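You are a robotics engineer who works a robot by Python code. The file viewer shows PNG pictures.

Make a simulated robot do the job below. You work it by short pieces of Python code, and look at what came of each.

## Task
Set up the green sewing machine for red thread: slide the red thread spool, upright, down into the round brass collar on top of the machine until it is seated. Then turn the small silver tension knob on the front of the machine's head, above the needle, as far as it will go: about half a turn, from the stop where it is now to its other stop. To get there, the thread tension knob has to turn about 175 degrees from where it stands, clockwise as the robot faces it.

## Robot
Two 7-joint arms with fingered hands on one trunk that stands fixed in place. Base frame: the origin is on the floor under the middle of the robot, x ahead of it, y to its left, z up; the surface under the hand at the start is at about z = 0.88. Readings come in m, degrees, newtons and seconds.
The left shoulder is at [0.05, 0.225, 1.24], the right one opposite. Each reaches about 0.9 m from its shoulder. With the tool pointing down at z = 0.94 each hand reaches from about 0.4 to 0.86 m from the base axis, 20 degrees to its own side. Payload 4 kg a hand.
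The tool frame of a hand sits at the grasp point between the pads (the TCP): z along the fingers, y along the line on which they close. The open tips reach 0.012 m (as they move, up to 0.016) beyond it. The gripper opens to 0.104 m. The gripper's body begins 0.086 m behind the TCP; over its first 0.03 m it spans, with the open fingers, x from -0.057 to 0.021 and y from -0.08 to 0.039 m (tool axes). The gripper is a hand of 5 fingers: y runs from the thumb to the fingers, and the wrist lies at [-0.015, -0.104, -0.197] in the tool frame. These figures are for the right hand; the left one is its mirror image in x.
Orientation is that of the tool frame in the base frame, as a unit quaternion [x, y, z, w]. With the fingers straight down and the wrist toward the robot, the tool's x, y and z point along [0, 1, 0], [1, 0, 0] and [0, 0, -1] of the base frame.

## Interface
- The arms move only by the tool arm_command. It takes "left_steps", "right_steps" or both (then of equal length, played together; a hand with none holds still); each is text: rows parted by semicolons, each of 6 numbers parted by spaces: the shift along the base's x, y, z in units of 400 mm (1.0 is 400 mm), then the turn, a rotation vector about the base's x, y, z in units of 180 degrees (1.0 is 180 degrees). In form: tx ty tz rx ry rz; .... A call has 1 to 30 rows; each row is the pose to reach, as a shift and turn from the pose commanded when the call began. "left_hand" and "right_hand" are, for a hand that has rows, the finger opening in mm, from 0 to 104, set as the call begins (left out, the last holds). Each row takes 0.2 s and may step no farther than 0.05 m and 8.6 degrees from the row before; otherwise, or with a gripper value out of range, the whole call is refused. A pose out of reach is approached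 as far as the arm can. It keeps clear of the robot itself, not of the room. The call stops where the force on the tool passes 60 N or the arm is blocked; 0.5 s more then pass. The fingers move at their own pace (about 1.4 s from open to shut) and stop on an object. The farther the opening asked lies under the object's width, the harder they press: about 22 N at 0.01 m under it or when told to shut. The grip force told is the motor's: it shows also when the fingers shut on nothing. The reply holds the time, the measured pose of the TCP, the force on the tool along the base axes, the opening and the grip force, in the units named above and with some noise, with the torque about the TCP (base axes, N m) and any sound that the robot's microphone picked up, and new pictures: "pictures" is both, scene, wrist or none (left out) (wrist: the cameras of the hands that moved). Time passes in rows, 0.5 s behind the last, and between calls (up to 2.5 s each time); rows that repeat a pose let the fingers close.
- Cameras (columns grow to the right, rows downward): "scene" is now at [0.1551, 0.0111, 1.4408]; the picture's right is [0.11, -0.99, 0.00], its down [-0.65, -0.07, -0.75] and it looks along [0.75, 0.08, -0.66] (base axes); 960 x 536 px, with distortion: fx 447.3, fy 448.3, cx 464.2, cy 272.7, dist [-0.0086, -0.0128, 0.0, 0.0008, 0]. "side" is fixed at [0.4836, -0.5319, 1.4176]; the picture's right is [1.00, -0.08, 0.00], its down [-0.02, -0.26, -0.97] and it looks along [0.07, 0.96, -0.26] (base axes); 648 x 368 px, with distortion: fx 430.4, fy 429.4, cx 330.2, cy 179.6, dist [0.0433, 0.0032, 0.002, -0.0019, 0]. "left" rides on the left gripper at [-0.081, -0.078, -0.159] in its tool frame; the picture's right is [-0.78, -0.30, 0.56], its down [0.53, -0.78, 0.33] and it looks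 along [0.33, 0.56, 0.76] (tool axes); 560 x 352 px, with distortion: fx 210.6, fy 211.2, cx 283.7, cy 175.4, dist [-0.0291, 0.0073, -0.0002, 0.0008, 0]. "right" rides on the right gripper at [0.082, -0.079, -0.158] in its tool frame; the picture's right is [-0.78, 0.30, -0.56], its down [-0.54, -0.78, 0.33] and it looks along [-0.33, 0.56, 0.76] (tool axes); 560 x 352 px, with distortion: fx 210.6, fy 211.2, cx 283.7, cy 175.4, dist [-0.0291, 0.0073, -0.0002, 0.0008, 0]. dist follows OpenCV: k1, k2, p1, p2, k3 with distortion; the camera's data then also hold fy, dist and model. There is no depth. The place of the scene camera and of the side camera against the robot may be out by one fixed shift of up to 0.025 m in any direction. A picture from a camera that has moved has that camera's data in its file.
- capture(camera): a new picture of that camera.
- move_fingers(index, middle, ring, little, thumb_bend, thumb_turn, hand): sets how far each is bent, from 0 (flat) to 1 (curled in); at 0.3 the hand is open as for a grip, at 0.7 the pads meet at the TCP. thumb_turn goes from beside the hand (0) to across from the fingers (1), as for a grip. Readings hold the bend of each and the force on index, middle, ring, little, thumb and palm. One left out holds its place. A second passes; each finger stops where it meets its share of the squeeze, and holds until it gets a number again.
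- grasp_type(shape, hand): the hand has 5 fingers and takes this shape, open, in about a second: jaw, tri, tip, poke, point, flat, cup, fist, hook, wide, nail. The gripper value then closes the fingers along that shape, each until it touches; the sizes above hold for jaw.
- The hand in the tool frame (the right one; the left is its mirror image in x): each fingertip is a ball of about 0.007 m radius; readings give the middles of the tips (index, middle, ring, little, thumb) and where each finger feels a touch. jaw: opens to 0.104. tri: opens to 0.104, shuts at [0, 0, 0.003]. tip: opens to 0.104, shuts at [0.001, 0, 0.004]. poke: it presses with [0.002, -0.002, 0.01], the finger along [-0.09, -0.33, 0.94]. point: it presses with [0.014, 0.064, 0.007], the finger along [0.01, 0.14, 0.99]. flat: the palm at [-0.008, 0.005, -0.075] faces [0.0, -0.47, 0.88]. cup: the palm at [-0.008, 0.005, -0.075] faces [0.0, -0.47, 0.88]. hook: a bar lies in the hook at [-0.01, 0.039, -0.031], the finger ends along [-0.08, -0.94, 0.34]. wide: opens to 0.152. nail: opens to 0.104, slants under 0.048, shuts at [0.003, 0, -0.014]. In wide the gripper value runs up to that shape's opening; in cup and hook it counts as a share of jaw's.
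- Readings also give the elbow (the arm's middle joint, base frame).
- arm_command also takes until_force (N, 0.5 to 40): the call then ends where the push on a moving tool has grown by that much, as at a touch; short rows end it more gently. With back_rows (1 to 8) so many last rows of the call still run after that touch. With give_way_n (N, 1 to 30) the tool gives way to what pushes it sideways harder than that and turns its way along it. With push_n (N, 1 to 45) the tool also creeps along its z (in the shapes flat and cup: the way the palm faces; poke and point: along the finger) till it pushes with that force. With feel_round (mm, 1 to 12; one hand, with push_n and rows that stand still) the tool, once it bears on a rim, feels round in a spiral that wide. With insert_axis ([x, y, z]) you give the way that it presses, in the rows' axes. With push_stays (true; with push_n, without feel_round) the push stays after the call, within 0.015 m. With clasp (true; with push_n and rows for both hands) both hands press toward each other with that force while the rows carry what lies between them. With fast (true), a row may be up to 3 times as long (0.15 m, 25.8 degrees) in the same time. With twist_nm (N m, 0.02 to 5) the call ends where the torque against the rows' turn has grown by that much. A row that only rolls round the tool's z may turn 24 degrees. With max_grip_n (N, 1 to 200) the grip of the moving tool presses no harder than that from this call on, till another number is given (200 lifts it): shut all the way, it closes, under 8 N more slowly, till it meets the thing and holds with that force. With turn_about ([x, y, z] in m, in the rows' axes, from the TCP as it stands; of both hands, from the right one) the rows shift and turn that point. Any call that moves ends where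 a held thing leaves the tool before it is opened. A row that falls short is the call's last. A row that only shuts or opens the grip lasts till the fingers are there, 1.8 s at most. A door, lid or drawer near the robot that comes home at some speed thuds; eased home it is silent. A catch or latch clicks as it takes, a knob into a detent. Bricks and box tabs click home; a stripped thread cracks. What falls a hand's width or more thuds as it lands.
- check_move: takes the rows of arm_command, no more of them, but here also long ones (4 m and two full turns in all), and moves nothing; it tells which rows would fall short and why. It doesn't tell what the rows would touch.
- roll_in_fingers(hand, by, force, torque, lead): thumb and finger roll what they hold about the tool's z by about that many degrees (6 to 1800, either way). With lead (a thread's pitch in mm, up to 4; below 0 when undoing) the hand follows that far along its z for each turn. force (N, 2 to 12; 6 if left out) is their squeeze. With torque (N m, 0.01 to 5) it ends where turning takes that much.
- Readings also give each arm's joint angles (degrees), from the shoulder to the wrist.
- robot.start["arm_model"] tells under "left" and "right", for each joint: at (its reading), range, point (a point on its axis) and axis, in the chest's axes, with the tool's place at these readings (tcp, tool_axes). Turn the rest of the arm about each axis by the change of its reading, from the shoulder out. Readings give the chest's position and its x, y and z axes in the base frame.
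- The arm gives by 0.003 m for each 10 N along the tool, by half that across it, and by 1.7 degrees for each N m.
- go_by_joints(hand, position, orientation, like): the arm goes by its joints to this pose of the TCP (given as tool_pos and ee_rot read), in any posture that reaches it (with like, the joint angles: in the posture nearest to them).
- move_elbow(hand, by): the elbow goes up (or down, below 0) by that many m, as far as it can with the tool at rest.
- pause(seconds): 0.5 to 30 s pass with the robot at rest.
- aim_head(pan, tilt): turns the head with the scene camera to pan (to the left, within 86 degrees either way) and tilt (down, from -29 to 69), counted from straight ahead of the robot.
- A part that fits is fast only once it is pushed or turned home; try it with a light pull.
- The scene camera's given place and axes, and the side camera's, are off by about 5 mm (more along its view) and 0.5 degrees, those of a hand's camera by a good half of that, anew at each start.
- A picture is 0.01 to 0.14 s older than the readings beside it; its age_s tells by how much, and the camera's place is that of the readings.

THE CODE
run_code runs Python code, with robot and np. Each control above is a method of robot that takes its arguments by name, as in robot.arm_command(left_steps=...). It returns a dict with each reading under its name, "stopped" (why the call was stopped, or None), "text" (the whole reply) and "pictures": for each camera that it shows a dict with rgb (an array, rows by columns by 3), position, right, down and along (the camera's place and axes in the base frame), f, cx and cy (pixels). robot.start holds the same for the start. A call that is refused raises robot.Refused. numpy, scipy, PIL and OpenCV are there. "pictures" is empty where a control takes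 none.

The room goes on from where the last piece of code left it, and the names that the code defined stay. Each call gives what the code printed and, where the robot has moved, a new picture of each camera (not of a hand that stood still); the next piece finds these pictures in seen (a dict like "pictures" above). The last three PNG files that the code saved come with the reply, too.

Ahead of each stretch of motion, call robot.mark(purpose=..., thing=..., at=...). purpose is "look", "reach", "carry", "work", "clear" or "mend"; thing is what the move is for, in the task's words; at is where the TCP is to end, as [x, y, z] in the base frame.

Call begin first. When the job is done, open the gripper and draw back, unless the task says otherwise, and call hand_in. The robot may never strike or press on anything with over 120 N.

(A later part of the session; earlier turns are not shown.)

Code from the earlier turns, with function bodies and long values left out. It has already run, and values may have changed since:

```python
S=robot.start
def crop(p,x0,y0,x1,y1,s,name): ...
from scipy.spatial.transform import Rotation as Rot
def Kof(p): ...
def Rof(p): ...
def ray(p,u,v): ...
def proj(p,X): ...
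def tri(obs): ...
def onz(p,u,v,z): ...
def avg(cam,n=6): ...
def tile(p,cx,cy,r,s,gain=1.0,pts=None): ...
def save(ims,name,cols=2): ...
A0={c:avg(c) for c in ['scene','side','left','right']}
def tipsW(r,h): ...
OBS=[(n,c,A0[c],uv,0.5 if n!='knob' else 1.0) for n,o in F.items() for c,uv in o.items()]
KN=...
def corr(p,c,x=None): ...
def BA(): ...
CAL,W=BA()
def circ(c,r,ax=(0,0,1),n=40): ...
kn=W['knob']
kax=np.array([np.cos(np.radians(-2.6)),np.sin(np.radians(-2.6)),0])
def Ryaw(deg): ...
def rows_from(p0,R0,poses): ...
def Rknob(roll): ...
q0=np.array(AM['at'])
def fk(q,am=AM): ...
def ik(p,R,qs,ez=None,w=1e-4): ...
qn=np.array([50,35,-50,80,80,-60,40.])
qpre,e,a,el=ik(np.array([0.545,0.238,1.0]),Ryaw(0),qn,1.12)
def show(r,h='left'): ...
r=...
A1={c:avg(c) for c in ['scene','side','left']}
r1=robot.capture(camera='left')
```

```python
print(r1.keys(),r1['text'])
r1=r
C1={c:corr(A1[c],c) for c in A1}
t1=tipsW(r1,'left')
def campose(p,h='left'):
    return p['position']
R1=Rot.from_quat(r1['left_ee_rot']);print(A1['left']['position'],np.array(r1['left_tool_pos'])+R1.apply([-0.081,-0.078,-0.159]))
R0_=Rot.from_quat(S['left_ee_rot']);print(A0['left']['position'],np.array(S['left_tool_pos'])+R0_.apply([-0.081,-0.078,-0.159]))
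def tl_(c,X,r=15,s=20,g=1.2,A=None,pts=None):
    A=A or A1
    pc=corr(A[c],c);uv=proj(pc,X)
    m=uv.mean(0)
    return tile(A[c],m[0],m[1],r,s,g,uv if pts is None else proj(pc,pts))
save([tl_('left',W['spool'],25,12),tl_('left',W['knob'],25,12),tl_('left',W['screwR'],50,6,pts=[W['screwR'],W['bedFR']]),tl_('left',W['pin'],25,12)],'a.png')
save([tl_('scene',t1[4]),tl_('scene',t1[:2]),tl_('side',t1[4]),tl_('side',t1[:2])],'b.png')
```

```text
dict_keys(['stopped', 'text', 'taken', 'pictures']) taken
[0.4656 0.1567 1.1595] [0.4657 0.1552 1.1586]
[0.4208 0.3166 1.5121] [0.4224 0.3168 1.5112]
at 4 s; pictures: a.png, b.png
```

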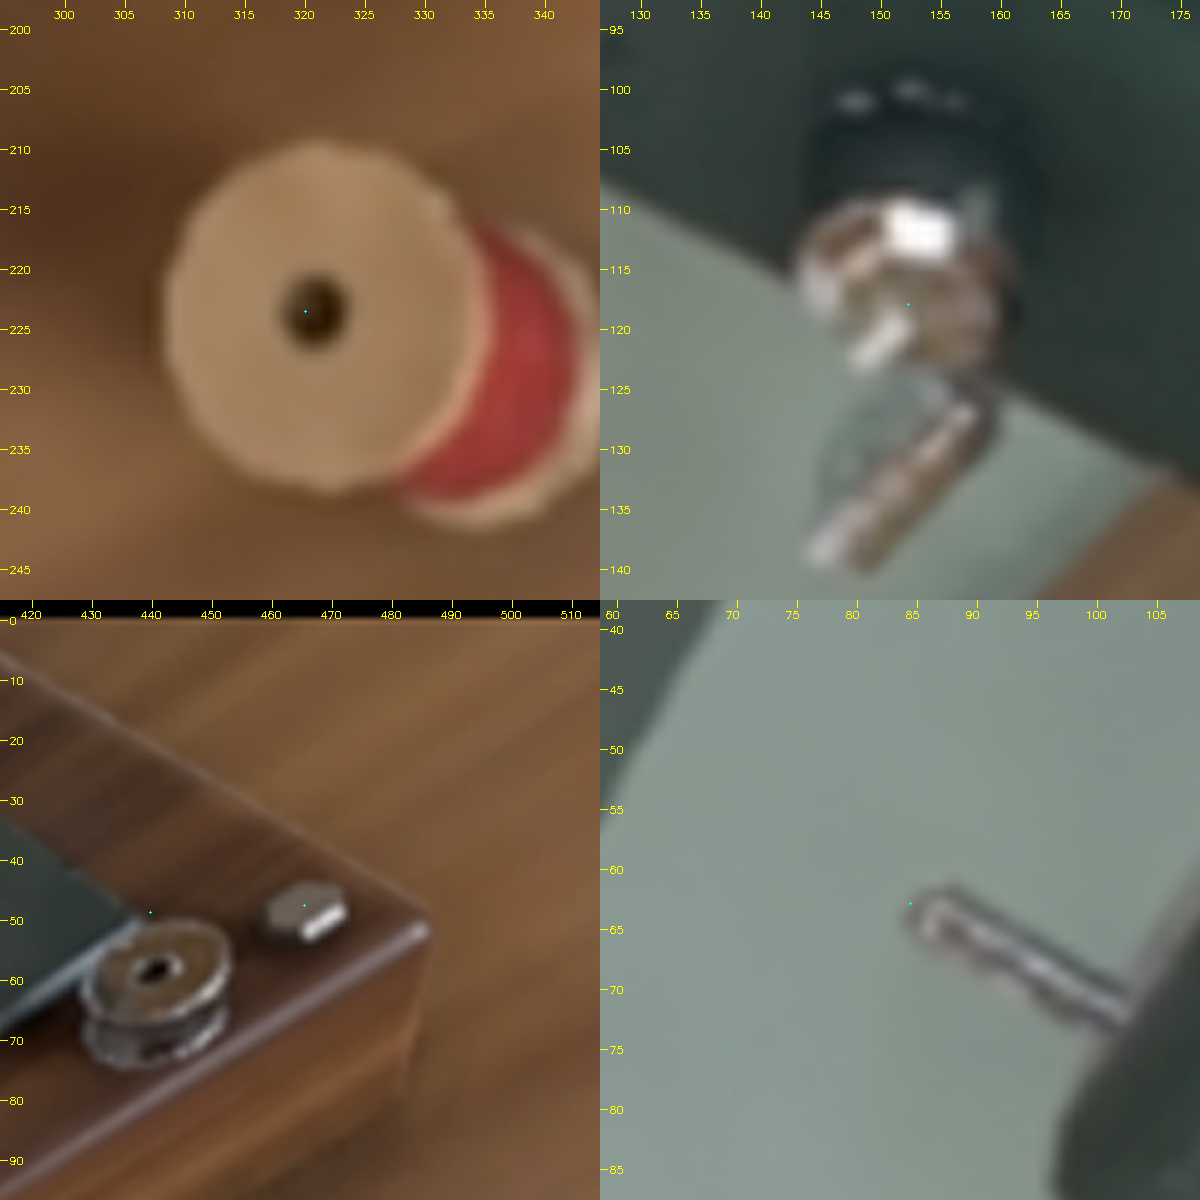

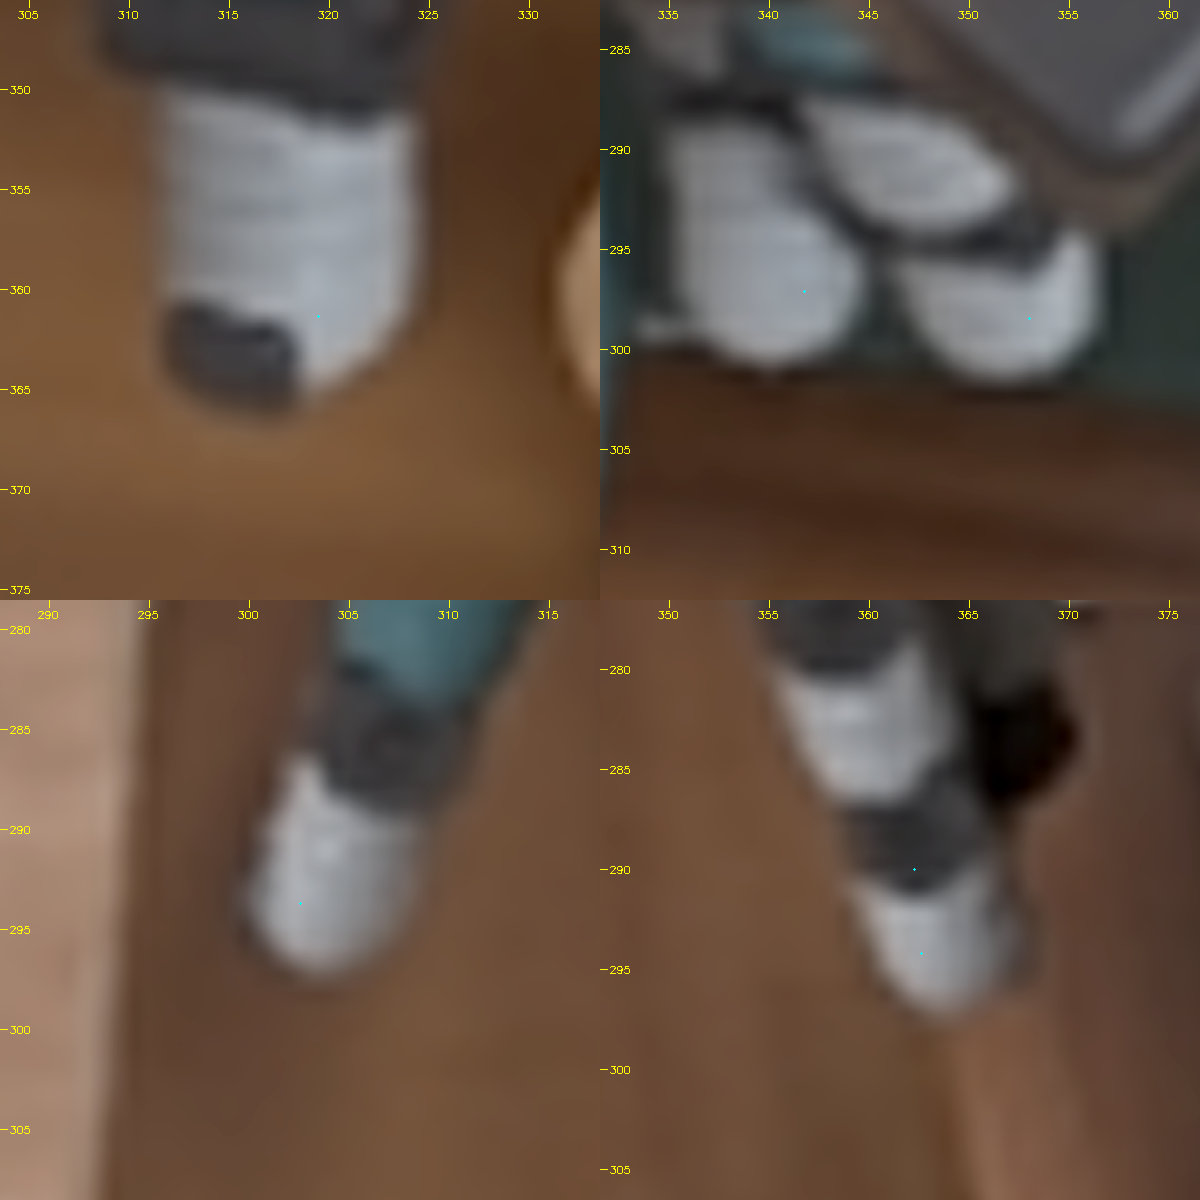

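```python
Rct=R0_.as_matrix().T@Rof(A0['left']).T; pct=R0_.inv().apply(A0['left']['position']-np.array(S['left_tool_pos']))
def tool_from_cam(p):
    R=Rot.from_matrix(Rof(p).T@Rct.T);return p['position']-R.apply(pct),R
tp,tR=tool_from_cam(A1['left']);print(tp,tR.as_quat())
t1=tp+tR.apply(np.array(r1['left_fingertips']))
OBS+=[('spool','left',A1['left'],(320.8,223.6),0.5),('knob','left',A1['left'],(153.2,118.8),1.0),('screwR','left',A1['left'],(465.5,48.0),0.7),('bedFR','left',A1['left'],(438.0,49.3),0.8),('pin','left',A1['left'],(85.8,63.8),0.8)]
KN+=[(t1[4],'scene',A1['scene'],(318.0,359.5),1.2),(t1[0],'scene',A1['scene'],(351.7,297.0),1),(t1[1],'scene',A1['scene'],(340.0,296.4),1),(t1[4],'side',A1['side'],(303.8,293.8),1),(t1[0],'side',A1['side'],(363.7,294.2),1)]
CAL,W=BA()
sp=W['spool'];co=W['collar'];kn=W['knob']
cp=np.array([0.545,0.238,1.0]);cR=Ryaw(0)
for roll in [60,90]:
    seq=[([0.548,0.238,0.911],Ryaw(0)),([0.57,0.22,1.2],Ryaw(0)),([0.741,0.131,1.21],Ryaw(-5)),([0.741,0.131,1.171],Ryaw(-5)),([0.72,0.14,1.23],Ryaw(-5)),([0.62,0.25,1.18],Ryaw(0)),(kn-0.05*kax,Rknob(roll)),(kn+0.006*kax,Rknob(roll))]
    print(roll,robot.check_move(left_steps=rows_from(cp,cR,seq))['text'])
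```

```text
[0.5456 0.2371 0.9997] [0.7079 0.7063 0.0004 0.0007]
rms 0.43851178962001586
[-0.0065  0.0039  0.0177]
[[-0.0004 -0.0009 -0.0033 -0.0017 -0.0047  0.0034]
 [-0.0002  0.0003 -0.0002 -0.0011 -0.002   0.0016]
 [ 0.0012  0.0004 -0.0006  0.0032  0.0011 -0.0018]
 [ 0.0056 -0.0023  0.0056  0.0037 -0.0061  0.0056]]
bedFL [0.6636 0.394  0.9328] [0.0016 0.0016 0.002 ]
bedFR [0.6477 0.0257 0.937 ] [0.0019 0.001  0.0022]
collar [0.7408 0.1308 1.1508] [0.0013 0.001  0.001 ]
knob [0.7025 0.324  1.0792] [0.0018 0.0015 0.0014]
olive [ 0.5447 -0.2838  0.9215] [0.0033 0.0033 0.0053]
pin [0.7446 0.3311 1.1497] [0.0013 0.0012 0.001 ]
plBR [0.7793 0.2992 0.9357] [0.0018 0.0016 0.002 ]
plFL [0.7214 0.3622 0.936 ] [0.0017 0.0015 0.0019]
plFR [0.7191 0.3017 0.9358] [0.0016 0.0014 0.0018]
screwL [0.6478 0.4202 0.9327] [0.0015 0.0016 0.002 ]
screwR [0.6307 0.0095 0.9339] [0.0016 0.001  0.002 ]
spool [0.5476 0.2372 0.9213] [0.001  0.0009 0.0017]
60 every row is in reach
left fingertips at the last pose, as now bent (base frame): [[0.712, 0.345, 1.134], [0.714, 0.361, 1.126], [0.653, 0.344, 1.061], [0.648, 0.355, 1.054], [0.709, 0.294, 1.027]]
90 every row is in reach
left fingertips at the last pose, as now bent (base frame): [[0.711, 0.315, 1.137], [0.713, 0.333, 1.138], [0.654, 0.351, 1.072], [0.648, 0.363, 1.071], [0.71, 0.324, 1.019]]
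at 4 s; pictures: scene, side
```

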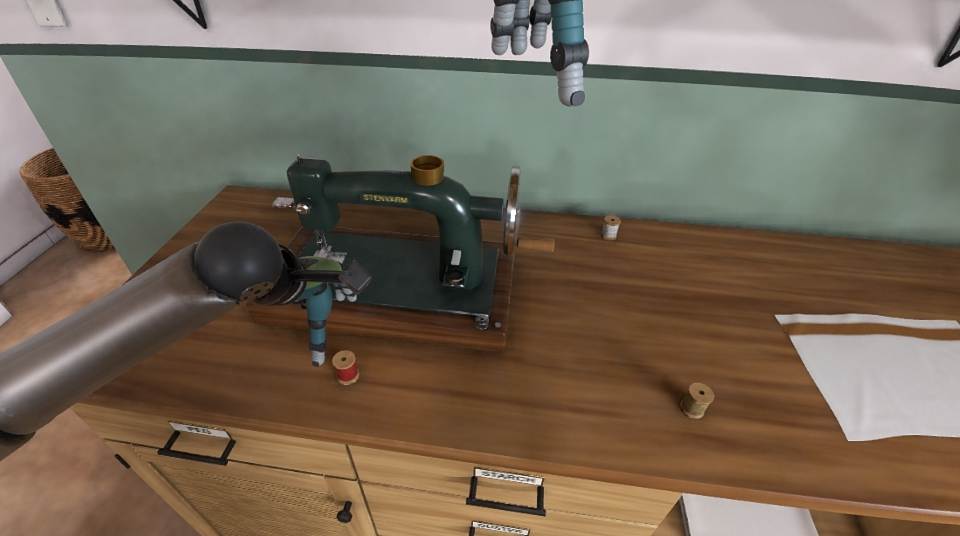

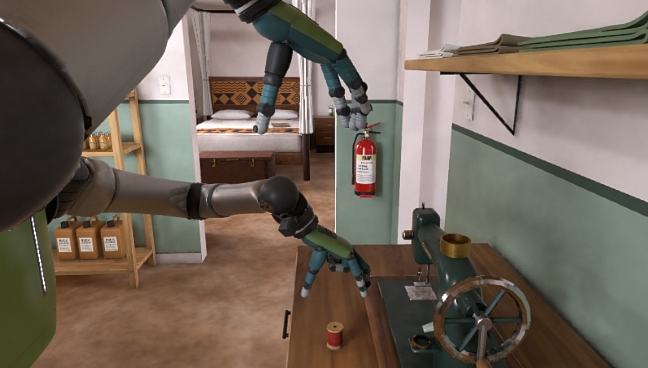

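```python
from scipy.spatial.transform import Slerp
def ease(n): 
    s=np.arange(1,n+1)/n; return s*s*(3-2*s)
def line(p1,R1,n,p0=None,R0=None):
    p0=cp if p0 is None else p0;R0=cR if R0 is None else R0
    sl=Slerp([0,1],Rot.concatenate([R0,R1]))
    return [(p0+(np.array(p1)-p0)*s,sl(s)) for s in ease(n)]
def go(poses,**kw):
    global cp,cR
    r=robot.arm_command(left_steps=rows_from(cp,cR,poses),**kw)
    if r['stopped'] or 'push_n' in kw:
        cp=np.array(r['left_tool_pos']);cR=Rot.from_quat(r['left_ee_rot'])
    else: cp,cR=np.array(poses[-1][0]),poses[-1][1]
    return r
g=np.array([sp[0]-0.0005,sp[1],0.914])
robot.mark(purpose='reach',thing='red thread spool',at=list(g))
r=go(line(g,Ryaw(0),7),left_hand=60);show(r)
if not r['stopped'] and np.linalg.norm(np.array(r['left_tool_pos'])-g)<0.003:
    r=go([(cp,cR)]*2,left_hand=0,max_grip_n=12);show(r);print(r['text'])
```

```text
t 6.0 stopped None
  tool_pos [0.546, 0.2392, 0.9137]
  ee_rot [0.708, 0.707, 0.0, 0.001]
  force [-0.5, 0.4, -0.9]
  moment [-0.02, -0.03, 0.01]
  grip_width 0.0596
  gripper_force 0.0
  shape tri
  finger forces [0.0, 0.1, 0.0, 0.0, 0.1, 0.1]
  fingertips [[-0.0091, 0.0367, 0.0036], [0.0078, 0.0372, 0.0043], [0.0247, -0.0075, -0.0552], [0.0354, -0.0077, -0.0615], [0.0008, -0.0387, 0.0033]]
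  joint angles [43.9, 52.4, -54.5, 112.1, 35.6, -72.3, 52.6]
  elbow [0.2125, 0.4898, 1.0842]
t 8.1 stopped None
  tool_pos [0.546, 0.239, 0.9141]
  ee_rot [0.708, 0.706, 0.0, 0.001]
  force [-0.3, 0.1, -0.4]
  moment [-0.02, 0.02, 0.02]
  grip_width 0.0231
  gripper_force 8.8
  shape tri
  finger forces [5.4, 2.8, 0.0, 0.0, 8.4, 0.1]
  fingertips [[-0.0086, 0.0168, 0.0049], [0.0088, 0.0173, 0.0038], [0.0253, -0.0068, -0.0581], [0.0352, -0.0081, -0.0649], [0.0003, -0.024, 0.0027]]
  joint angles [43.9, 52.4, -54.5, 112.2, 35.6, -72.3, 52.6]
  elbow [0.2175, 0.4911, 1.0845]
t: 8.1
left_tool_pos: [0.546, 0.239, 0.9141]
left_ee_rot: [0.708, 0.706, 0.0, 0.001]
left_force: [-0.3, 0.1, -0.4]
left_mean force: [-0.14, -0.14, 0.03]
left_moment: [-0.02, 0.02, 0.02]
left_grip_width: 0.0231
left_gripper_force: 8.8
left_shape: tri
left_bend: [0.61, 0.63, 0.97, 0.98, 0.58, 1.0]
left_finger forces: [5.4, 2.8, 0.0, 0.0, 8.4, 0.1]
left_fingertips: [[-0.0086, 0.0168, 0.0049], [0.0088, 0.0173, 0.0038], [0.0253, -0.0068, -0.0581], [0.0352, -0.0081, -0.0649], [0.0003, -0.024, 0.0027]]
left_touch: [[-0.0086, 0.0131, 0.0051], [0.0072, 0.012, 0.0034], -, -, [-0.0016, -0.0195, 0.0035]]
left_joint angles: [43.9, 52.4, -54.5, 112.2, 35.6, -72.3, 52.6]
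left_elbow: [0.2175, 0.4911, 1.0845]
right_tool_pos: [0.4904, 0.0002, 1.3649]
right_ee_rot: [0.561, 0.828, 0.001, 0.0]
right_force: [-0.8, 0.0, 0.9]
right_mean force: [0.1, -0.06, -0.06]
right_moment: [-0.01, -0.03, -0.03]
right_grip_width: 0.1036
right_gripper_force: 0.1
right_shape: jaw
right_bend: [0.3, 0.3, 0.3, 0.3, 0.3, 0.97]
right_finger forces: [0.0, 0.0, 0.0, 0.0, 0.0, 0.1]
right_fingertips: [[0.0059, 0.058, 0.0035], [-0.0111, 0.0594, 0.0035], [-0.0276, 0.0589, 0.0002], [-0.0427, 0.0573, -0.0185], [0.0001, -0.0592, 0.0021]]
right_joint angles: [119.4, 22.1, -71.9, 91.1, 89.9, -94.0, 50.7]
right_elbow: [0.3338, -0.3391, 1.4074]
left joints allow a turn about the tool's z of: [210.0, -120.0]
chest position: [0.0004, -0.0003, 1.2396]
chest axes: [[1.0, 0.0, 0.0001], [0.0, 1.0, 0.0], [-0.0001, 0.0, 1.0]]
head pan, tilt: [6.0, 41.2]
at 8 s; pictures: scene, left, side
```

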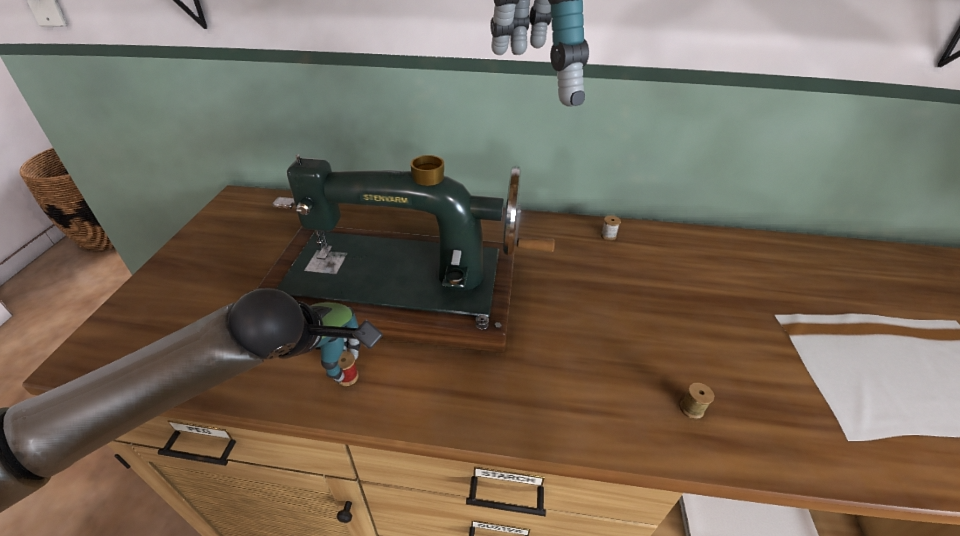

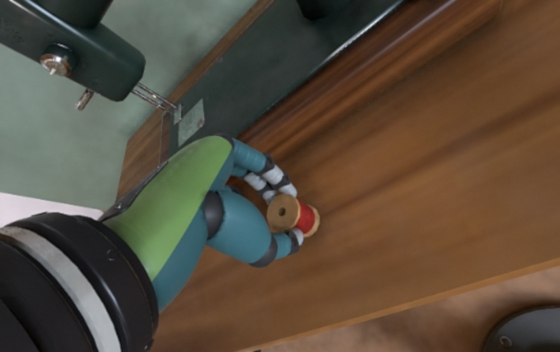

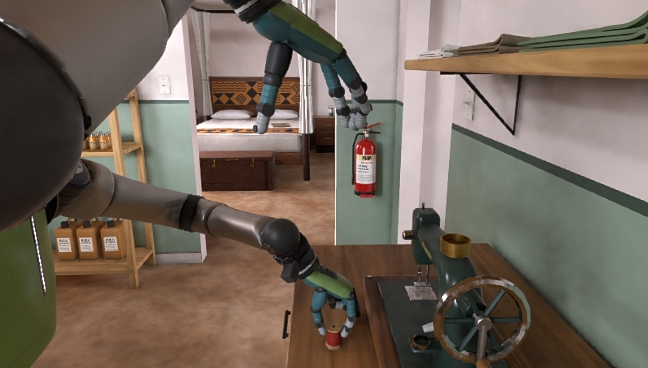

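```python
r2=r
A2={c:avg(c) for c in ['scene','side','left']}
tp2,tR2=tool_from_cam(A2['left']);print(tp2,tR2.as_quat())
def spoolM(top,ax=(0,0,1)):
    ax=np.array(ax,float)
    return np.vstack([circ(top,0.0168,ax),circ(top-0.042*ax,0.0168,ax),top])
M=spoolM(sp)
save([tl_('left',M,40,8,1.1,A2)[:600,:600],tl_('scene',M,25,12,1.1,A2),tl_('side',M,25,12,1.1,A2),tl_('left',kn,25,12,1.1,A2)],'a.png')
```

```text
[0.5466 0.2365 0.9145] [ 0.708   0.7063 -0.0006  0.0002]
at 8 s; pictures: a.png
```

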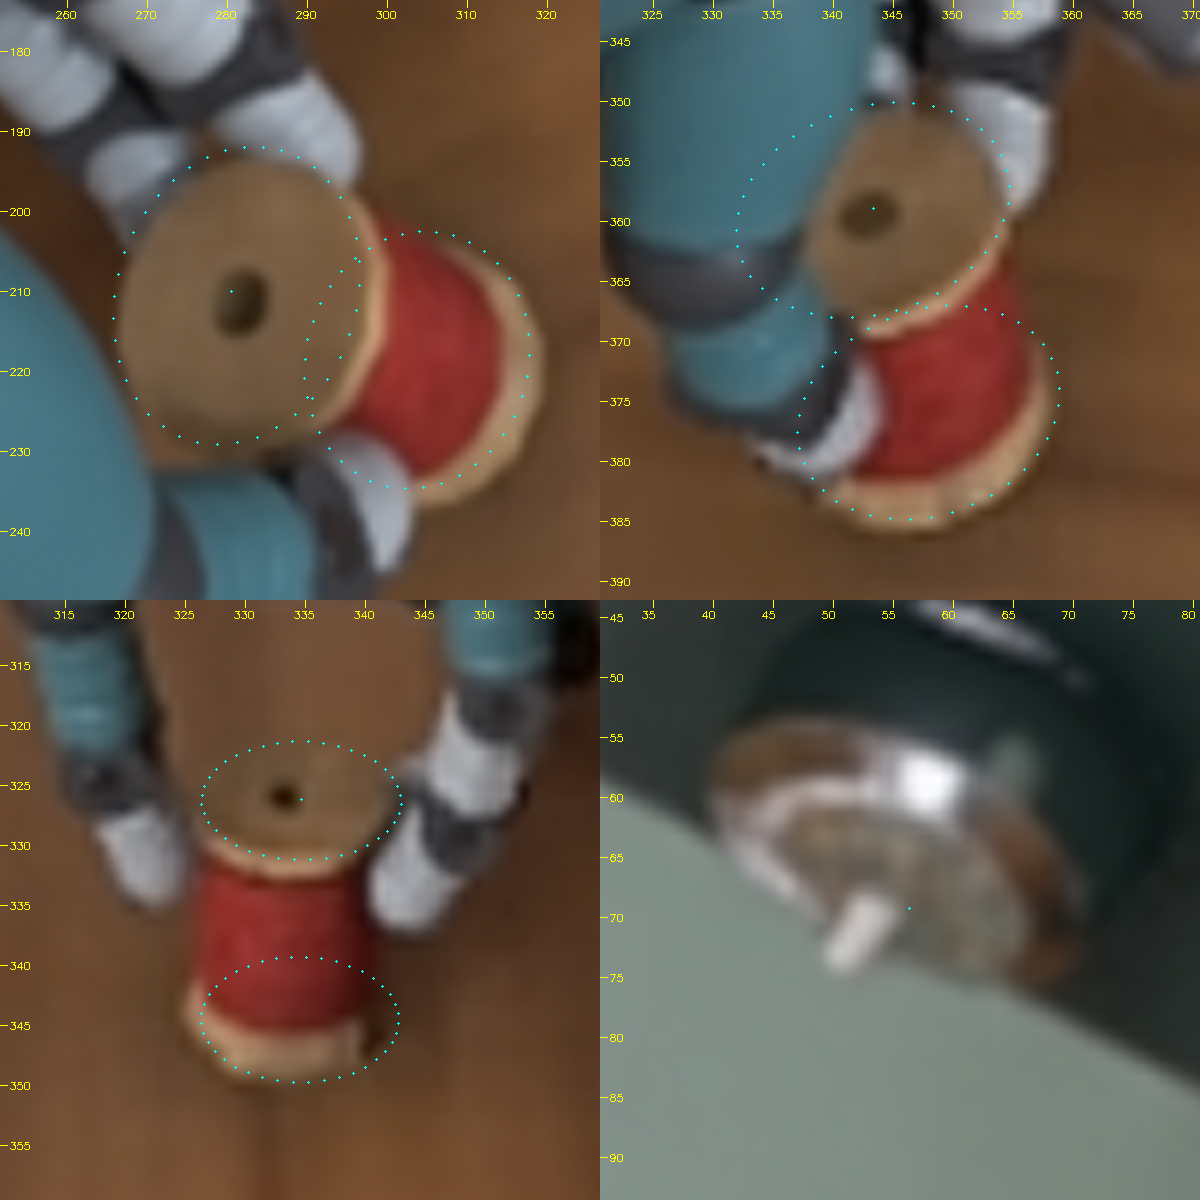

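```python
def bez(P,n,R1=None):
    P=np.array(P,float)
    def B(t):
        Q=P.copy()
        while len(Q)>1: Q=Q[:-1]*(1-t)+Q[1:]*t
        return Q[0]
    ts=np.linspace(0,1,400);X=np.array([B(t) for t in ts]);L=np.r_[0,np.cumsum(np.linalg.norm(np.diff(X,axis=0),axis=1))]
    sl=Slerp([0,1],Rot.concatenate([cR,cR if R1 is None else R1]))
    return [(B(np.interp(s*L[-1],L,ts)),sl(s)) for s in ease(n)]
off=np.array([-0.001,0.0,0])  # spool axis from the TCP
tgt=np.array([co[0],co[1],1.203])-off
path=bez([cp,cp+[0,0,0.2],[0.56,0.25,1.27],[0.69,0.18,1.26],tgt],18)
for p,_ in path: print(p)
ck=robot.check_move(left_steps=rows_from(cp,cR,path))['text'];print(ck)
if 'every row is in reach' in ck:
    robot.mark(purpose='carry',thing='red thread spool',at=[float(tgt[0]),float(tgt[1]),1.173])
    r=go(path);show(r);print(r['text'][-600:])
```

```text
[0.5471 0.2372 0.9183]
[0.5471 0.2372 0.9306]
[0.5473 0.2373 0.9499]
[0.5477 0.2375 0.9752]
[0.5489 0.2377 1.0055]
[0.5511 0.2377 1.0397]
[0.5551 0.2372 1.0767]
[0.562  0.2356 1.1153]
[0.5732 0.2321 1.1538]
[0.5906 0.2252 1.1893]
[0.6153 0.2136 1.2173]
[0.645  0.1979 1.2328]
[0.6743 0.1805 1.2357]
[0.6992 0.1642 1.2306]
[0.7184 0.1504 1.2218]
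[0.7316 0.1398 1.2126]
[0.7393 0.1332 1.2056]
[0.7418 0.1308 1.203 ]
every row is in reach
left fingertips at the last pose, as now bent (base frame): [[0.759, 0.122, 1.198], [0.759, 0.14, 1.199], [0.735, 0.156, 1.261], [0.734, 0.167, 1.268], [0.718, 0.132, 1.2]]
t 12.2 stopped None
  tool_pos [0.7408, 0.1307, 1.2045]
  ee_rot [0.708, 0.706, 0.0, 0.001]
  force [0.1, 0.2, -0.2]
  moment [0.01, 0.01, 0.02]
  grip_width 0.0228
  gripper_force 12.3
  shape tri
  finger forces [8.6, 4.0, 0.0, 0.1, 12.0, 0.1]
  fingertips [[-0.0099, 0.0169, 0.004], [0.0091, 0.016, 0.0023], [0.0251, -0.0049, -0.0657], [0.0369, -0.006, -0.07], [-0.0003, -0.0244, 0.0023]]
  joint angles [88.7, 15.6, -53.1, 58.5, 46.8, -88.5, 31.0]
  elbow [0.3909, 0.3048, 1.2439]
6
right_gripper_force: 0.1
right_shape: jaw
right_bend: [0.3, 0.3, 0.3, 0.3, 0.3, 0.97]
right_finger forces: [0.1, 0.0, 0.0, 0.0, 0.1, 0.0]
right_fingertips: [[0.0059, 0.058, 0.0035], [-0.0111, 0.0594, 0.0035], [-0.0276, 0.0589, 0.0002], [-0.0427, 0.0573, -0.0185], [0.0001, -0.0592, 0.0021]]
right_joint angles: [119.4, 22.1, -71.9, 91.1, 89.9, -94.0, 50.7]
right_elbow: [0.3338, -0.3391, 1.4074]
left joints allow a turn about the tool's z of: [60.0, -60.0]
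chest position: [0.0005, -0.0002, 1.2396]
chest axes: [[1.0, 0.0, 0.0], [0.0, 1.0, -0.0001], [0.0, 0.0001, 1.0]]
head pan, tilt: [6.0, 41.2]
at 12 s; pictures: scene, left, side
```

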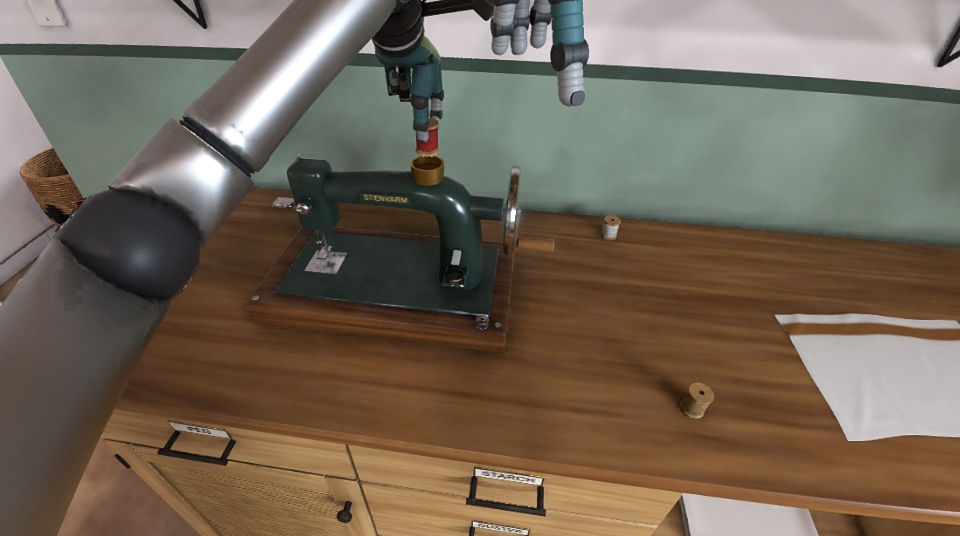

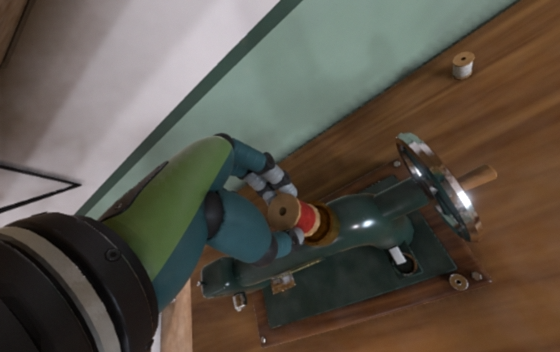

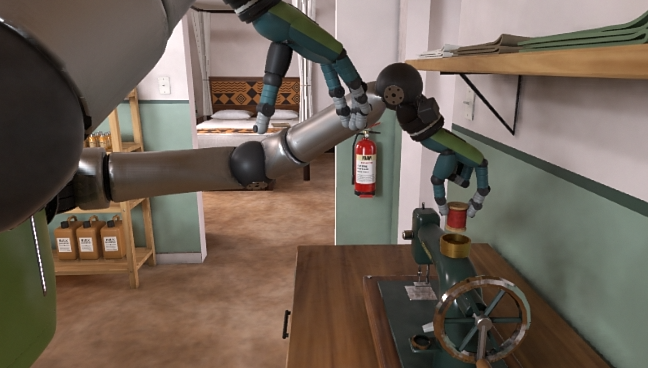

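```python
r3=r
A3={c:avg(c) for c in ['scene','side','left']}
tp3,tR3=tool_from_cam(A3['left']);print(tp3,tR3.as_quat())
top=np.array([co[0],co[1],1.203+0.0073])
M=np.vstack([spoolM(top),circ(co,0.0213),circ(co,0.0245)])
save([tl_('left',M,50,6,1.2,A3),tl_('scene',M,30,10,1.2,A3),tl_('side',M,30,10,1.2,A3),tl_('left',M,50,6,1.2,A3,pts=[co])],'a.png')
```

```text
[0.7418 0.1303 1.2037] [ 0.7082  0.7061 -0.0001 -0.0005]
at 12 s; pictures: a.png
```

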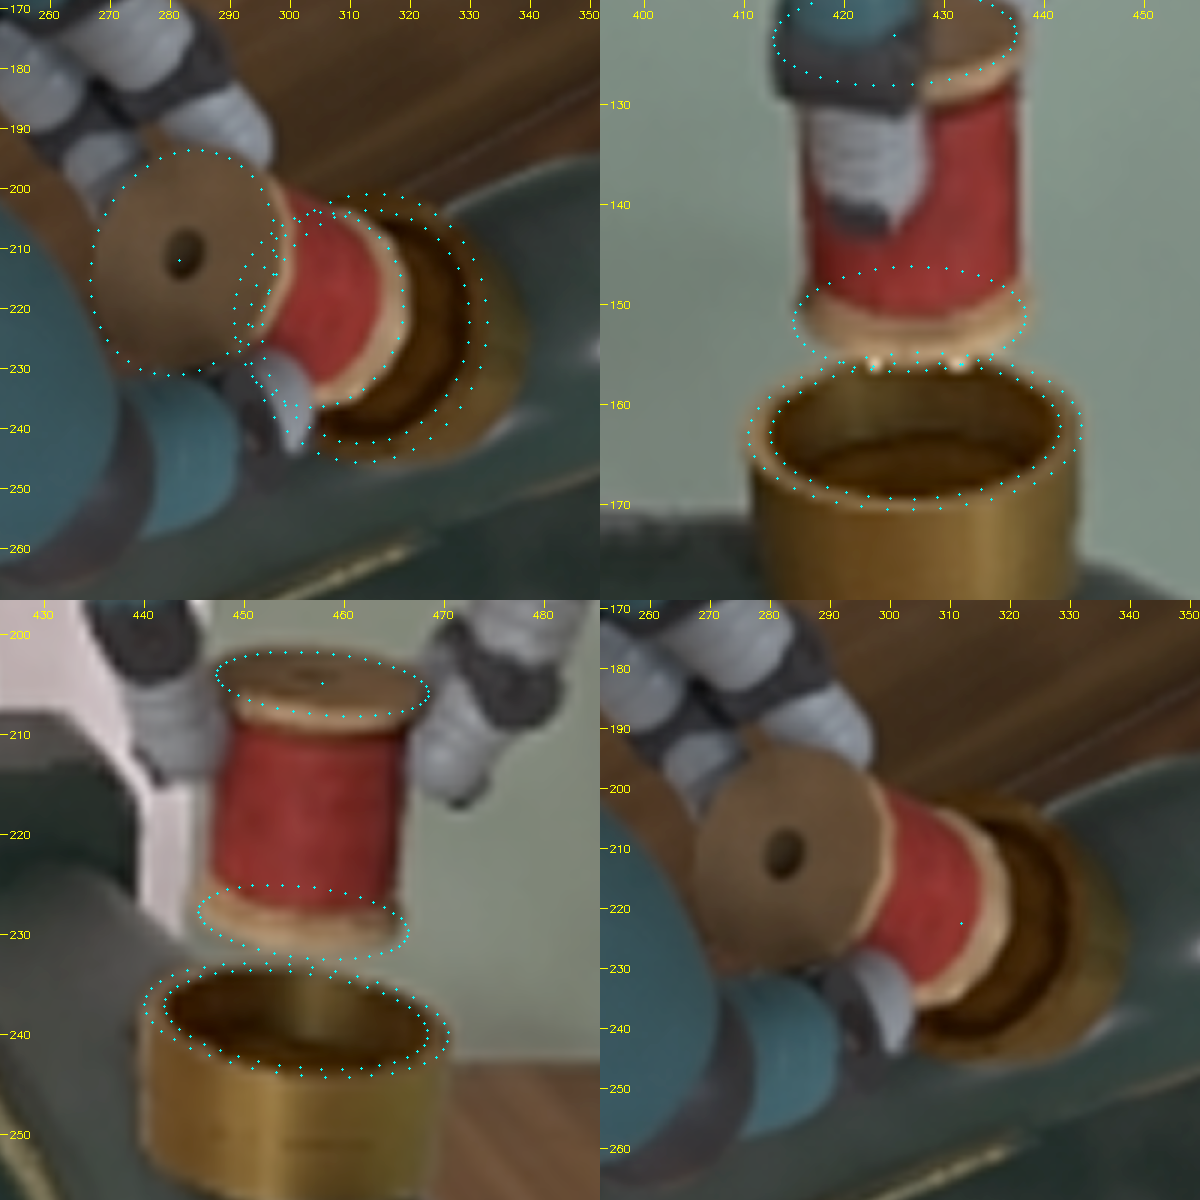

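```python
robot.mark(purpose='carry',thing='red thread spool',at=[0.742,0.131,1.172])
dz=[0.004,0.009,0.014,0.019,0.023,0.026,0.028,0.030,0.032,0.0335,0.035,0.0365]
r=go([(cp+[0.0003,0.0003,-d],cR) for d in dz],until_force=3);show(r);print(r['text'][:300])
```

```text
t 15.0 stopped stopped in row 11 (left hand): the force on the tool changed by as much as was asked; the commanded pose now lies on the row's line, as far along as the tool got
  tool_pos [0.7413, 0.1304, 1.1722]
  ee_rot [0.708, 0.706, 0.0, 0.001]
  force [0.1, 0.4, 1.6]
  moment [-0.01, -0.01, 0.0]
  grip_width 0.0229
  gripper_force 11.8
  shape tri
  finger forces [9.0, 5.0, 0.0, 0.1, 12.7, 0.0]
  fingertips [[-0.0084, 0.017, 0.0035], [0.0073, 0.0162, 0.0037], [0.0251, -0.0049, -0.0657], [0.0369, -0.006, -0.07], [-0.0012, -0.0244, 0.0029]]
  joint angles [85.7, 17.1, -54.7, 61.0, 46.8, -86.1, 32.7]
  elbow [0.3879, 0.3135, 1.2243]
t: 15.0
left_tool_pos: [0.7413, 0.1304, 1.1722]
left_ee_rot: [0.708, 0.706, 0.0, 0.001]
left_force: [0.1, 0.4, 1.6]
left_moment: [-0.01, -0.01, 0.0]
left_grip_width: 0.0229
left_gripper_force: 11.8
left_shape: tri
left_bend: [0.62, 0.63, 1.0, 1.0, 0.58, 1.0]
left_finger forces: [9.0, 5.0, 0.0, 0.1,
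at 15 s; pictures: scene, left, side
```

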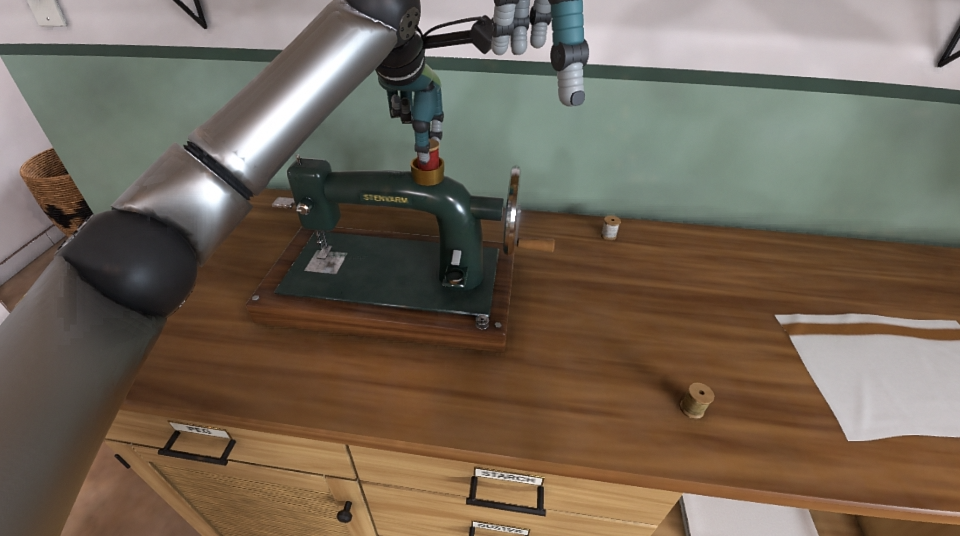

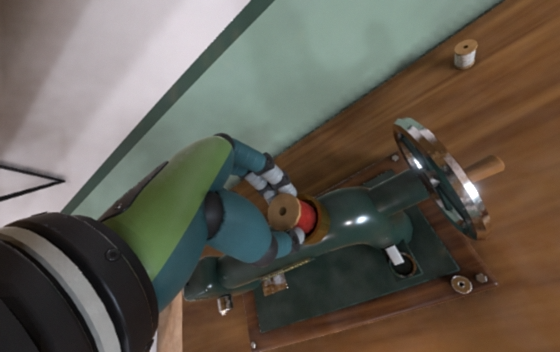

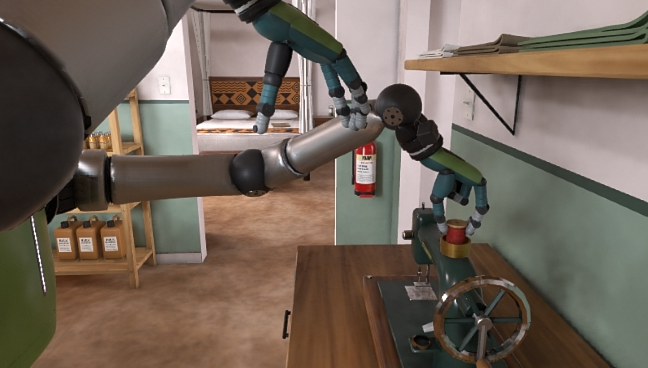

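```python
OBS+=[('knob','left',A2['left'],(56.5,69.0),1.5)]
CAL,W=BA();kn=W['knob']
ROLL=60
pre=kn-0.035*kax
def arc(P,n,R1,s0,s1=1.0):
    poses=bez(P,n);sl=Slerp([0,1],Rot.concatenate([cR,R1]));out=[]
    for i,(p,_) in enumerate(poses):
        u=np.clip(((i+1)/n-s0)/(s1-s0),0,1);u=0.5*u+0.5*u*u*(3-2*u)
        out.append((p,sl(u)))
    return out
path=arc([cp,cp+[0,0,0.11],[0.66,0.16,1.29],[0.58,0.27,1.16],[0.615,0.328,1.08],pre],26,Rknob(ROLL),0.25,0.97)
handpts=np.array([[0,-0.037,0.004],[-0.009,0.037,0.004],[0.009,0.037,0.004],[0,-0.055,-0.04],[0,-0.06,-0.08],[0,0.06,-0.04],[0.04,0.03,-0.05],[-0.081,-0.078,-0.159],[0.015,-0.104,-0.197]])
def dbox(P,lo,hi): return np.linalg.norm(np.maximum(np.maximum(np.array(lo)-P,P-np.array(hi)),0),axis=1).min()
q=np.array(r['left_joint angles'],float);pp,pR=cp,cR
for p,R in path:
    P=p+R.apply(handpts)
    q,e,a,el=ik(p,R,q,None,1e-3)
    print(p,'step %.3f %.1f'%(np.linalg.norm(p-pp),np.degrees((R*pR.inv()).magnitude())),'spool %.3f arm %.3f head %.3f minz %.3f rh %.3f'%(dbox(P,[0.724,0.114,1.13],[0.758,0.148,1.181]),dbox(P,[0.705,0.03,0.9],[0.78,0.31,1.13]),dbox(P,[0.722,0.29,1.03],[0.78,0.35,1.15]),P[:,2].min(),dbox(P,[0.42,-0.05,1.35],[0.56,0.04,1.5])),q.round(0));pp,pR=p,R
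print(robot.check_move(left_steps=rows_from(cp,cR,path))['text'])
```

```text
rms 0.4356785602313076
[-0.0065  0.0039  0.0177]
[[-0.0004 -0.0009 -0.0033 -0.0017 -0.0047  0.0033]
 [-0.0002  0.0003 -0.0003 -0.0011 -0.002   0.0016]
 [ 0.0012  0.0005 -0.0006  0.0031  0.0011 -0.0018]
 [ 0.0056 -0.0023  0.0056  0.0037 -0.0061  0.0055]]
bedFL [0.6636 0.394  0.9328] [0.0015 0.0016 0.002 ]
bedFR [0.6477 0.0257 0.937 ] [0.0019 0.001  0.0022]
collar [0.7408 0.1308 1.1508] [0.0013 0.001  0.001 ]
knob [0.7026 0.324  1.0791] [0.0016 0.0014 0.0011]
olive [ 0.5448 -0.2838  0.9215] [0.0033 0.0033 0.0053]
pin [0.7447 0.3312 1.1497] [0.0013 0.0012 0.001 ]
plBR [0.7793 0.2992 0.9357] [0.0017 0.0016 0.002 ]
plFL [0.7214 0.3622 0.936 ] [0.0016 0.0015 0.0019]
plFR [0.7192 0.3017 0.9357] [0.0016 0.0014 0.0018]
screwL [0.6479 0.4202 0.9327] [0.0015 0.0016 0.0019]
screwR [0.6307 0.0095 0.9339] [0.0016 0.001  0.002 ]
spool [0.5476 0.2372 0.9213] [0.001  0.0009 0.0017]
[0.7413 0.1304 1.1739] step 0.002 0.0 spool 0.020 arm 0.040 head 0.141 minz 1.170 rh 0.105 [ 86.  17. -55.  61.  47. -86.  33.]
[0.7412 0.1304 1.1787] step 0.005 0.0 spool 0.020 arm 0.045 head 0.143 minz 1.175 rh 0.104 [ 86.  17. -55.  61.  47. -87.  33.]
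[0.7407 0.1306 1.1863] step 0.008 0.0 spool 0.020 arm 0.052 head 0.147 minz 1.182 rh 0.103 [ 87.  17. -54.  60.  47. -87.  32.]
[0.7395 0.1312 1.1965] step 0.010 0.0 spool 0.022 arm 0.063 head 0.153 minz 1.192 rh 0.102 [ 88.  17. -54.  60.  48. -88.  32.]
[0.7367 0.1324 1.2088] step 0.013 0.0 spool 0.029 arm 0.075 head 0.158 minz 1.205 rh 0.099 [ 89.  17. -54.  60.  48. -89.  32.]
[0.7315 0.1351 1.2223] step 0.015 0.0 spool 0.039 arm 0.088 head 0.161 minz 1.218 rh 0.094 [ 90.  17. -53.  60.  48. -90.  32.]
[0.7223 0.1405 1.235 ] step 0.017 1.3 spool 0.051 arm 0.102 head 0.162 minz 1.230 rh 0.083 [ 90.  19. -53.  64.  49. -92.  33.]
[0.709  0.1496 1.2431] step 0.018 3.2 spool 0.061 arm 0.111 head 0.160 minz 1.236 rh 0.068 [ 89.  22. -52.  72.  48. -92.  36.]
[0.6939 0.1616 1.2442] step 0.019 3.9 spool 0.065 arm 0.115 head 0.152 minz 1.235 rh 0.058 [ 86.  27. -50.  80.  47. -92.  40.]
[0.6793 0.1752 1.2396] step 0.020 4.5 spool 0.067 arm 0.113 head 0.140 minz 1.228 rh 0.061 [ 83.  31. -49.  89.  45. -91.  44.]
[0.666  0.1894 1.231 ] step 0.021 5.0 spool 0.071 arm 0.107 head 0.126 minz 1.217 rh 0.075 [ 79.  36. -48.  97.  43. -88.  48.]
[0.6544 0.204  1.2197] step 0.022 5.4 spool 0.079 arm 0.100 head 0.112 minz 1.202 rh 0.090 [ 74.  41. -46. 104.  39. -84.  52.]
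[0.6444 0.2187 1.2065] step 0.022 5.7 spool 0.090 arm 0.092 head 0.099 minz 1.186 rh 0.108 [ 68.  46. -45. 111.  34. -80.  57.]
[0.6362 0.2333 1.1922] step 0.022 6.0 spool 0.103 arm 0.085 head 0.088 minz 1.169 rh 0.130 [ 61.  50. -43. 116.  28. -74.  62.]
[0.6299 0.2477 1.177 ] step 0.022 6.1 spool 0.118 arm 0.078 head 0.080 minz 1.152 rh 0.155 [ 54.  54. -42. 120.  19. -68.  69.]
[0.6255 0.2616 1.1615] step 0.021 6.2 spool 0.133 arm 0.073 head 0.076 minz 1.134 rh 0.182 [ 46.  57. -40. 122.   9. -62.  76.]
[0.6232 0.2749 1.146 ] step 0.021 6.2 spool 0.148 arm 0.068 head 0.075 minz 1.117 rh 0.209 [ 38.  58. -37. 123.  -3. -57.  85.]
[0.6231 0.2873 1.1311] step 0.019 6.1 spool 0.162 arm 0.064 head 0.076 minz 1.100 rh 0.236 [ 30.  57. -34. 121. -16. -52.  94.]
[0.6254 0.2986 1.117 ] step 0.018 5.9 spool 0.173 arm 0.062 head 0.076 minz 1.085 rh 0.263 [ 23.  54. -31. 119. -30. -48. 102.]
[0.6299 0.3083 1.1044] step 0.017 5.7 spool 0.183 arm 0.058 head 0.074 minz 1.072 rh 0.287 [ 18.  51. -28. 115. -43. -45. 112.]
[0.6368 0.3161 1.0939] step 0.015 5.3 spool 0.190 arm 0.055 head 0.071 minz 1.051 rh 0.308 [ 16.  47. -27. 111. -56. -43. 121.]
[0.6452 0.3215 1.0862] step 0.013 4.9 spool 0.193 arm 0.052 head 0.065 minz 1.027 rh 0.325 [ 16.  44. -27. 106. -67. -44. 131.]
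[0.6539 0.3244 1.0817] step 0.010 4.3 spool 0.192 arm 0.048 head 0.059 minz 1.008 rh 0.337 [ 17.  41. -28. 101. -76. -45. 140.]
[0.6612 0.3255 1.0797] step 0.008 3.7 spool 0.190 arm 0.043 head 0.054 minz 0.993 rh 0.344 [ 19.  39. -30.  97. -82. -48. 146.]
[0.666  0.3256 1.0792] step 0.005 3.0 spool 0.188 arm 0.036 head 0.051 minz 0.983 rh 0.349 [ 20.  38. -31.  94. -87. -50. 150.]
[0.6677 0.3256 1.0791] step 0.002 0.6 spool 0.187 arm 0.034 head 0.049 minz 0.982 rh 0.350 [ 21.  37. -31.  93. -87. -50. 151.]
every row is in reach
left fingertips at the last pose, as now bent (base frame): [[0.673, 0.327, 1.098], [0.672, 0.341, 1.089], [0.603, 0.348, 1.062], [0.6, 0.358, 1.055], [0.671, 0.313, 1.059]]
at 15 s; pictures: scene, side
```

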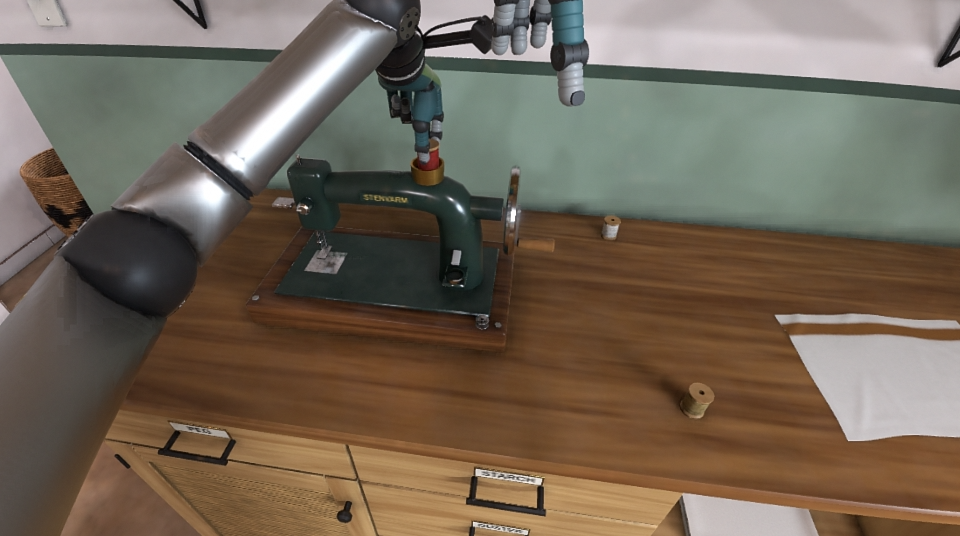

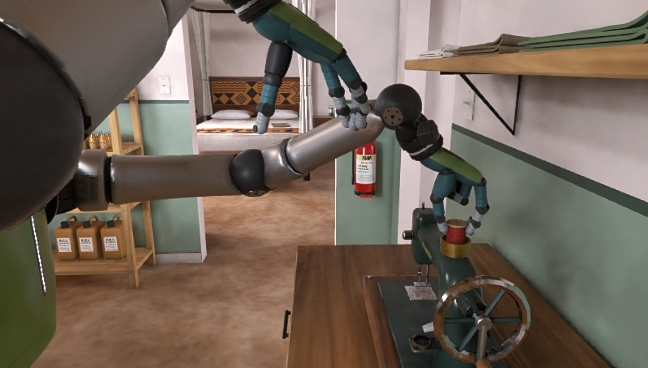

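```python
path=arc([cp,cp+[0,0,0.11],[0.70,0.21,1.27],[0.58,0.28,1.17],[0.615,0.328,1.08],pre],25,Rknob(ROLL),0.25,0.97)
mins=np.array([[dbox(p+R.apply(handpts),*b) for b in [([0.724,0.114,1.13],[0.758,0.148,1.181]),([0.705,0.03,0.9],[0.78,0.31,1.13]),([0.722,0.29,1.03],[0.78,0.35,1.15]),([0.42,-0.05,1.35],[0.56,0.04,1.5])]] for p,R in path]).min(0);print(mins)
ck=robot.check_move(left_steps=rows_from(cp,cR,path))['text'];print(ck[:60])
if 'every row is in reach' in ck and mins[1:].min()>0.03:
    robot.mark(purpose='clear',thing='red thread spool',at=[float(v) for v in cp])
    r=go([(cp,cR)],left_hand=56);show(r)
    if r['left_grip_width']>0.048:
        robot.mark(purpose='reach',thing='thread tension knob',at=[float(v) for v in kn+0.005*kax])
        r=go(path);show(r)
```

```text
[0.0197 0.0342 0.0492 0.0773]
every row is in reach
left fingertips at the last pose, as n
t 16.6 stopped None
  tool_pos [0.7414, 0.1305, 1.172]
  ee_rot [0.708, 0.706, 0.0, 0.001]
  force [0.6, 0.1, 0.3]
  moment [0.01, -0.04, 0.0]
  grip_width 0.0567
  gripper_force 0.0
  shape tri
  finger forces [0.0, 0.0, 0.0, 0.0, 0.1, 0.0]
  fingertips [[-0.0075, 0.0349, 0.0037], [0.009, 0.0352, 0.0045], [0.0254, -0.0075, -0.0568], [0.0357, -0.0082, -0.0631], [0.0, -0.0368, 0.0034]]
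  joint angles [85.7, 17.1, -54.8, 61.0, 46.8, -86.1, 32.7]
  elbow [0.3879, 0.3135, 1.2243]
t 22.0 stopped None
  tool_pos [0.6689, 0.3267, 1.0794]
  ee_rot [0.367, 0.606, 0.341, 0.618]
  force [-0.7, -0.6, 0.5]
  moment [0.01, 0.01, 0.01]
  grip_width 0.057
  gripper_force 0.1
  shape tri
  finger forces [0.1, 0.1, 0.0, 0.0, 0.0, 0.1]
  fingertips [[-0.0075, 0.0349, 0.0037], [0.009, 0.0352, 0.0045], [0.0254, -0.0075, -0.0568], [0.0358, -0.0083, -0.0628], [0.0, -0.0368, 0.0034]]
  joint angles [19.0, 34.5, -26.7, 92.8, -90.1, -47.1, 150.8]
  elbow [0.1642, 0.416, 0.9675]
at 22 s; pictures: scene, left, side
```

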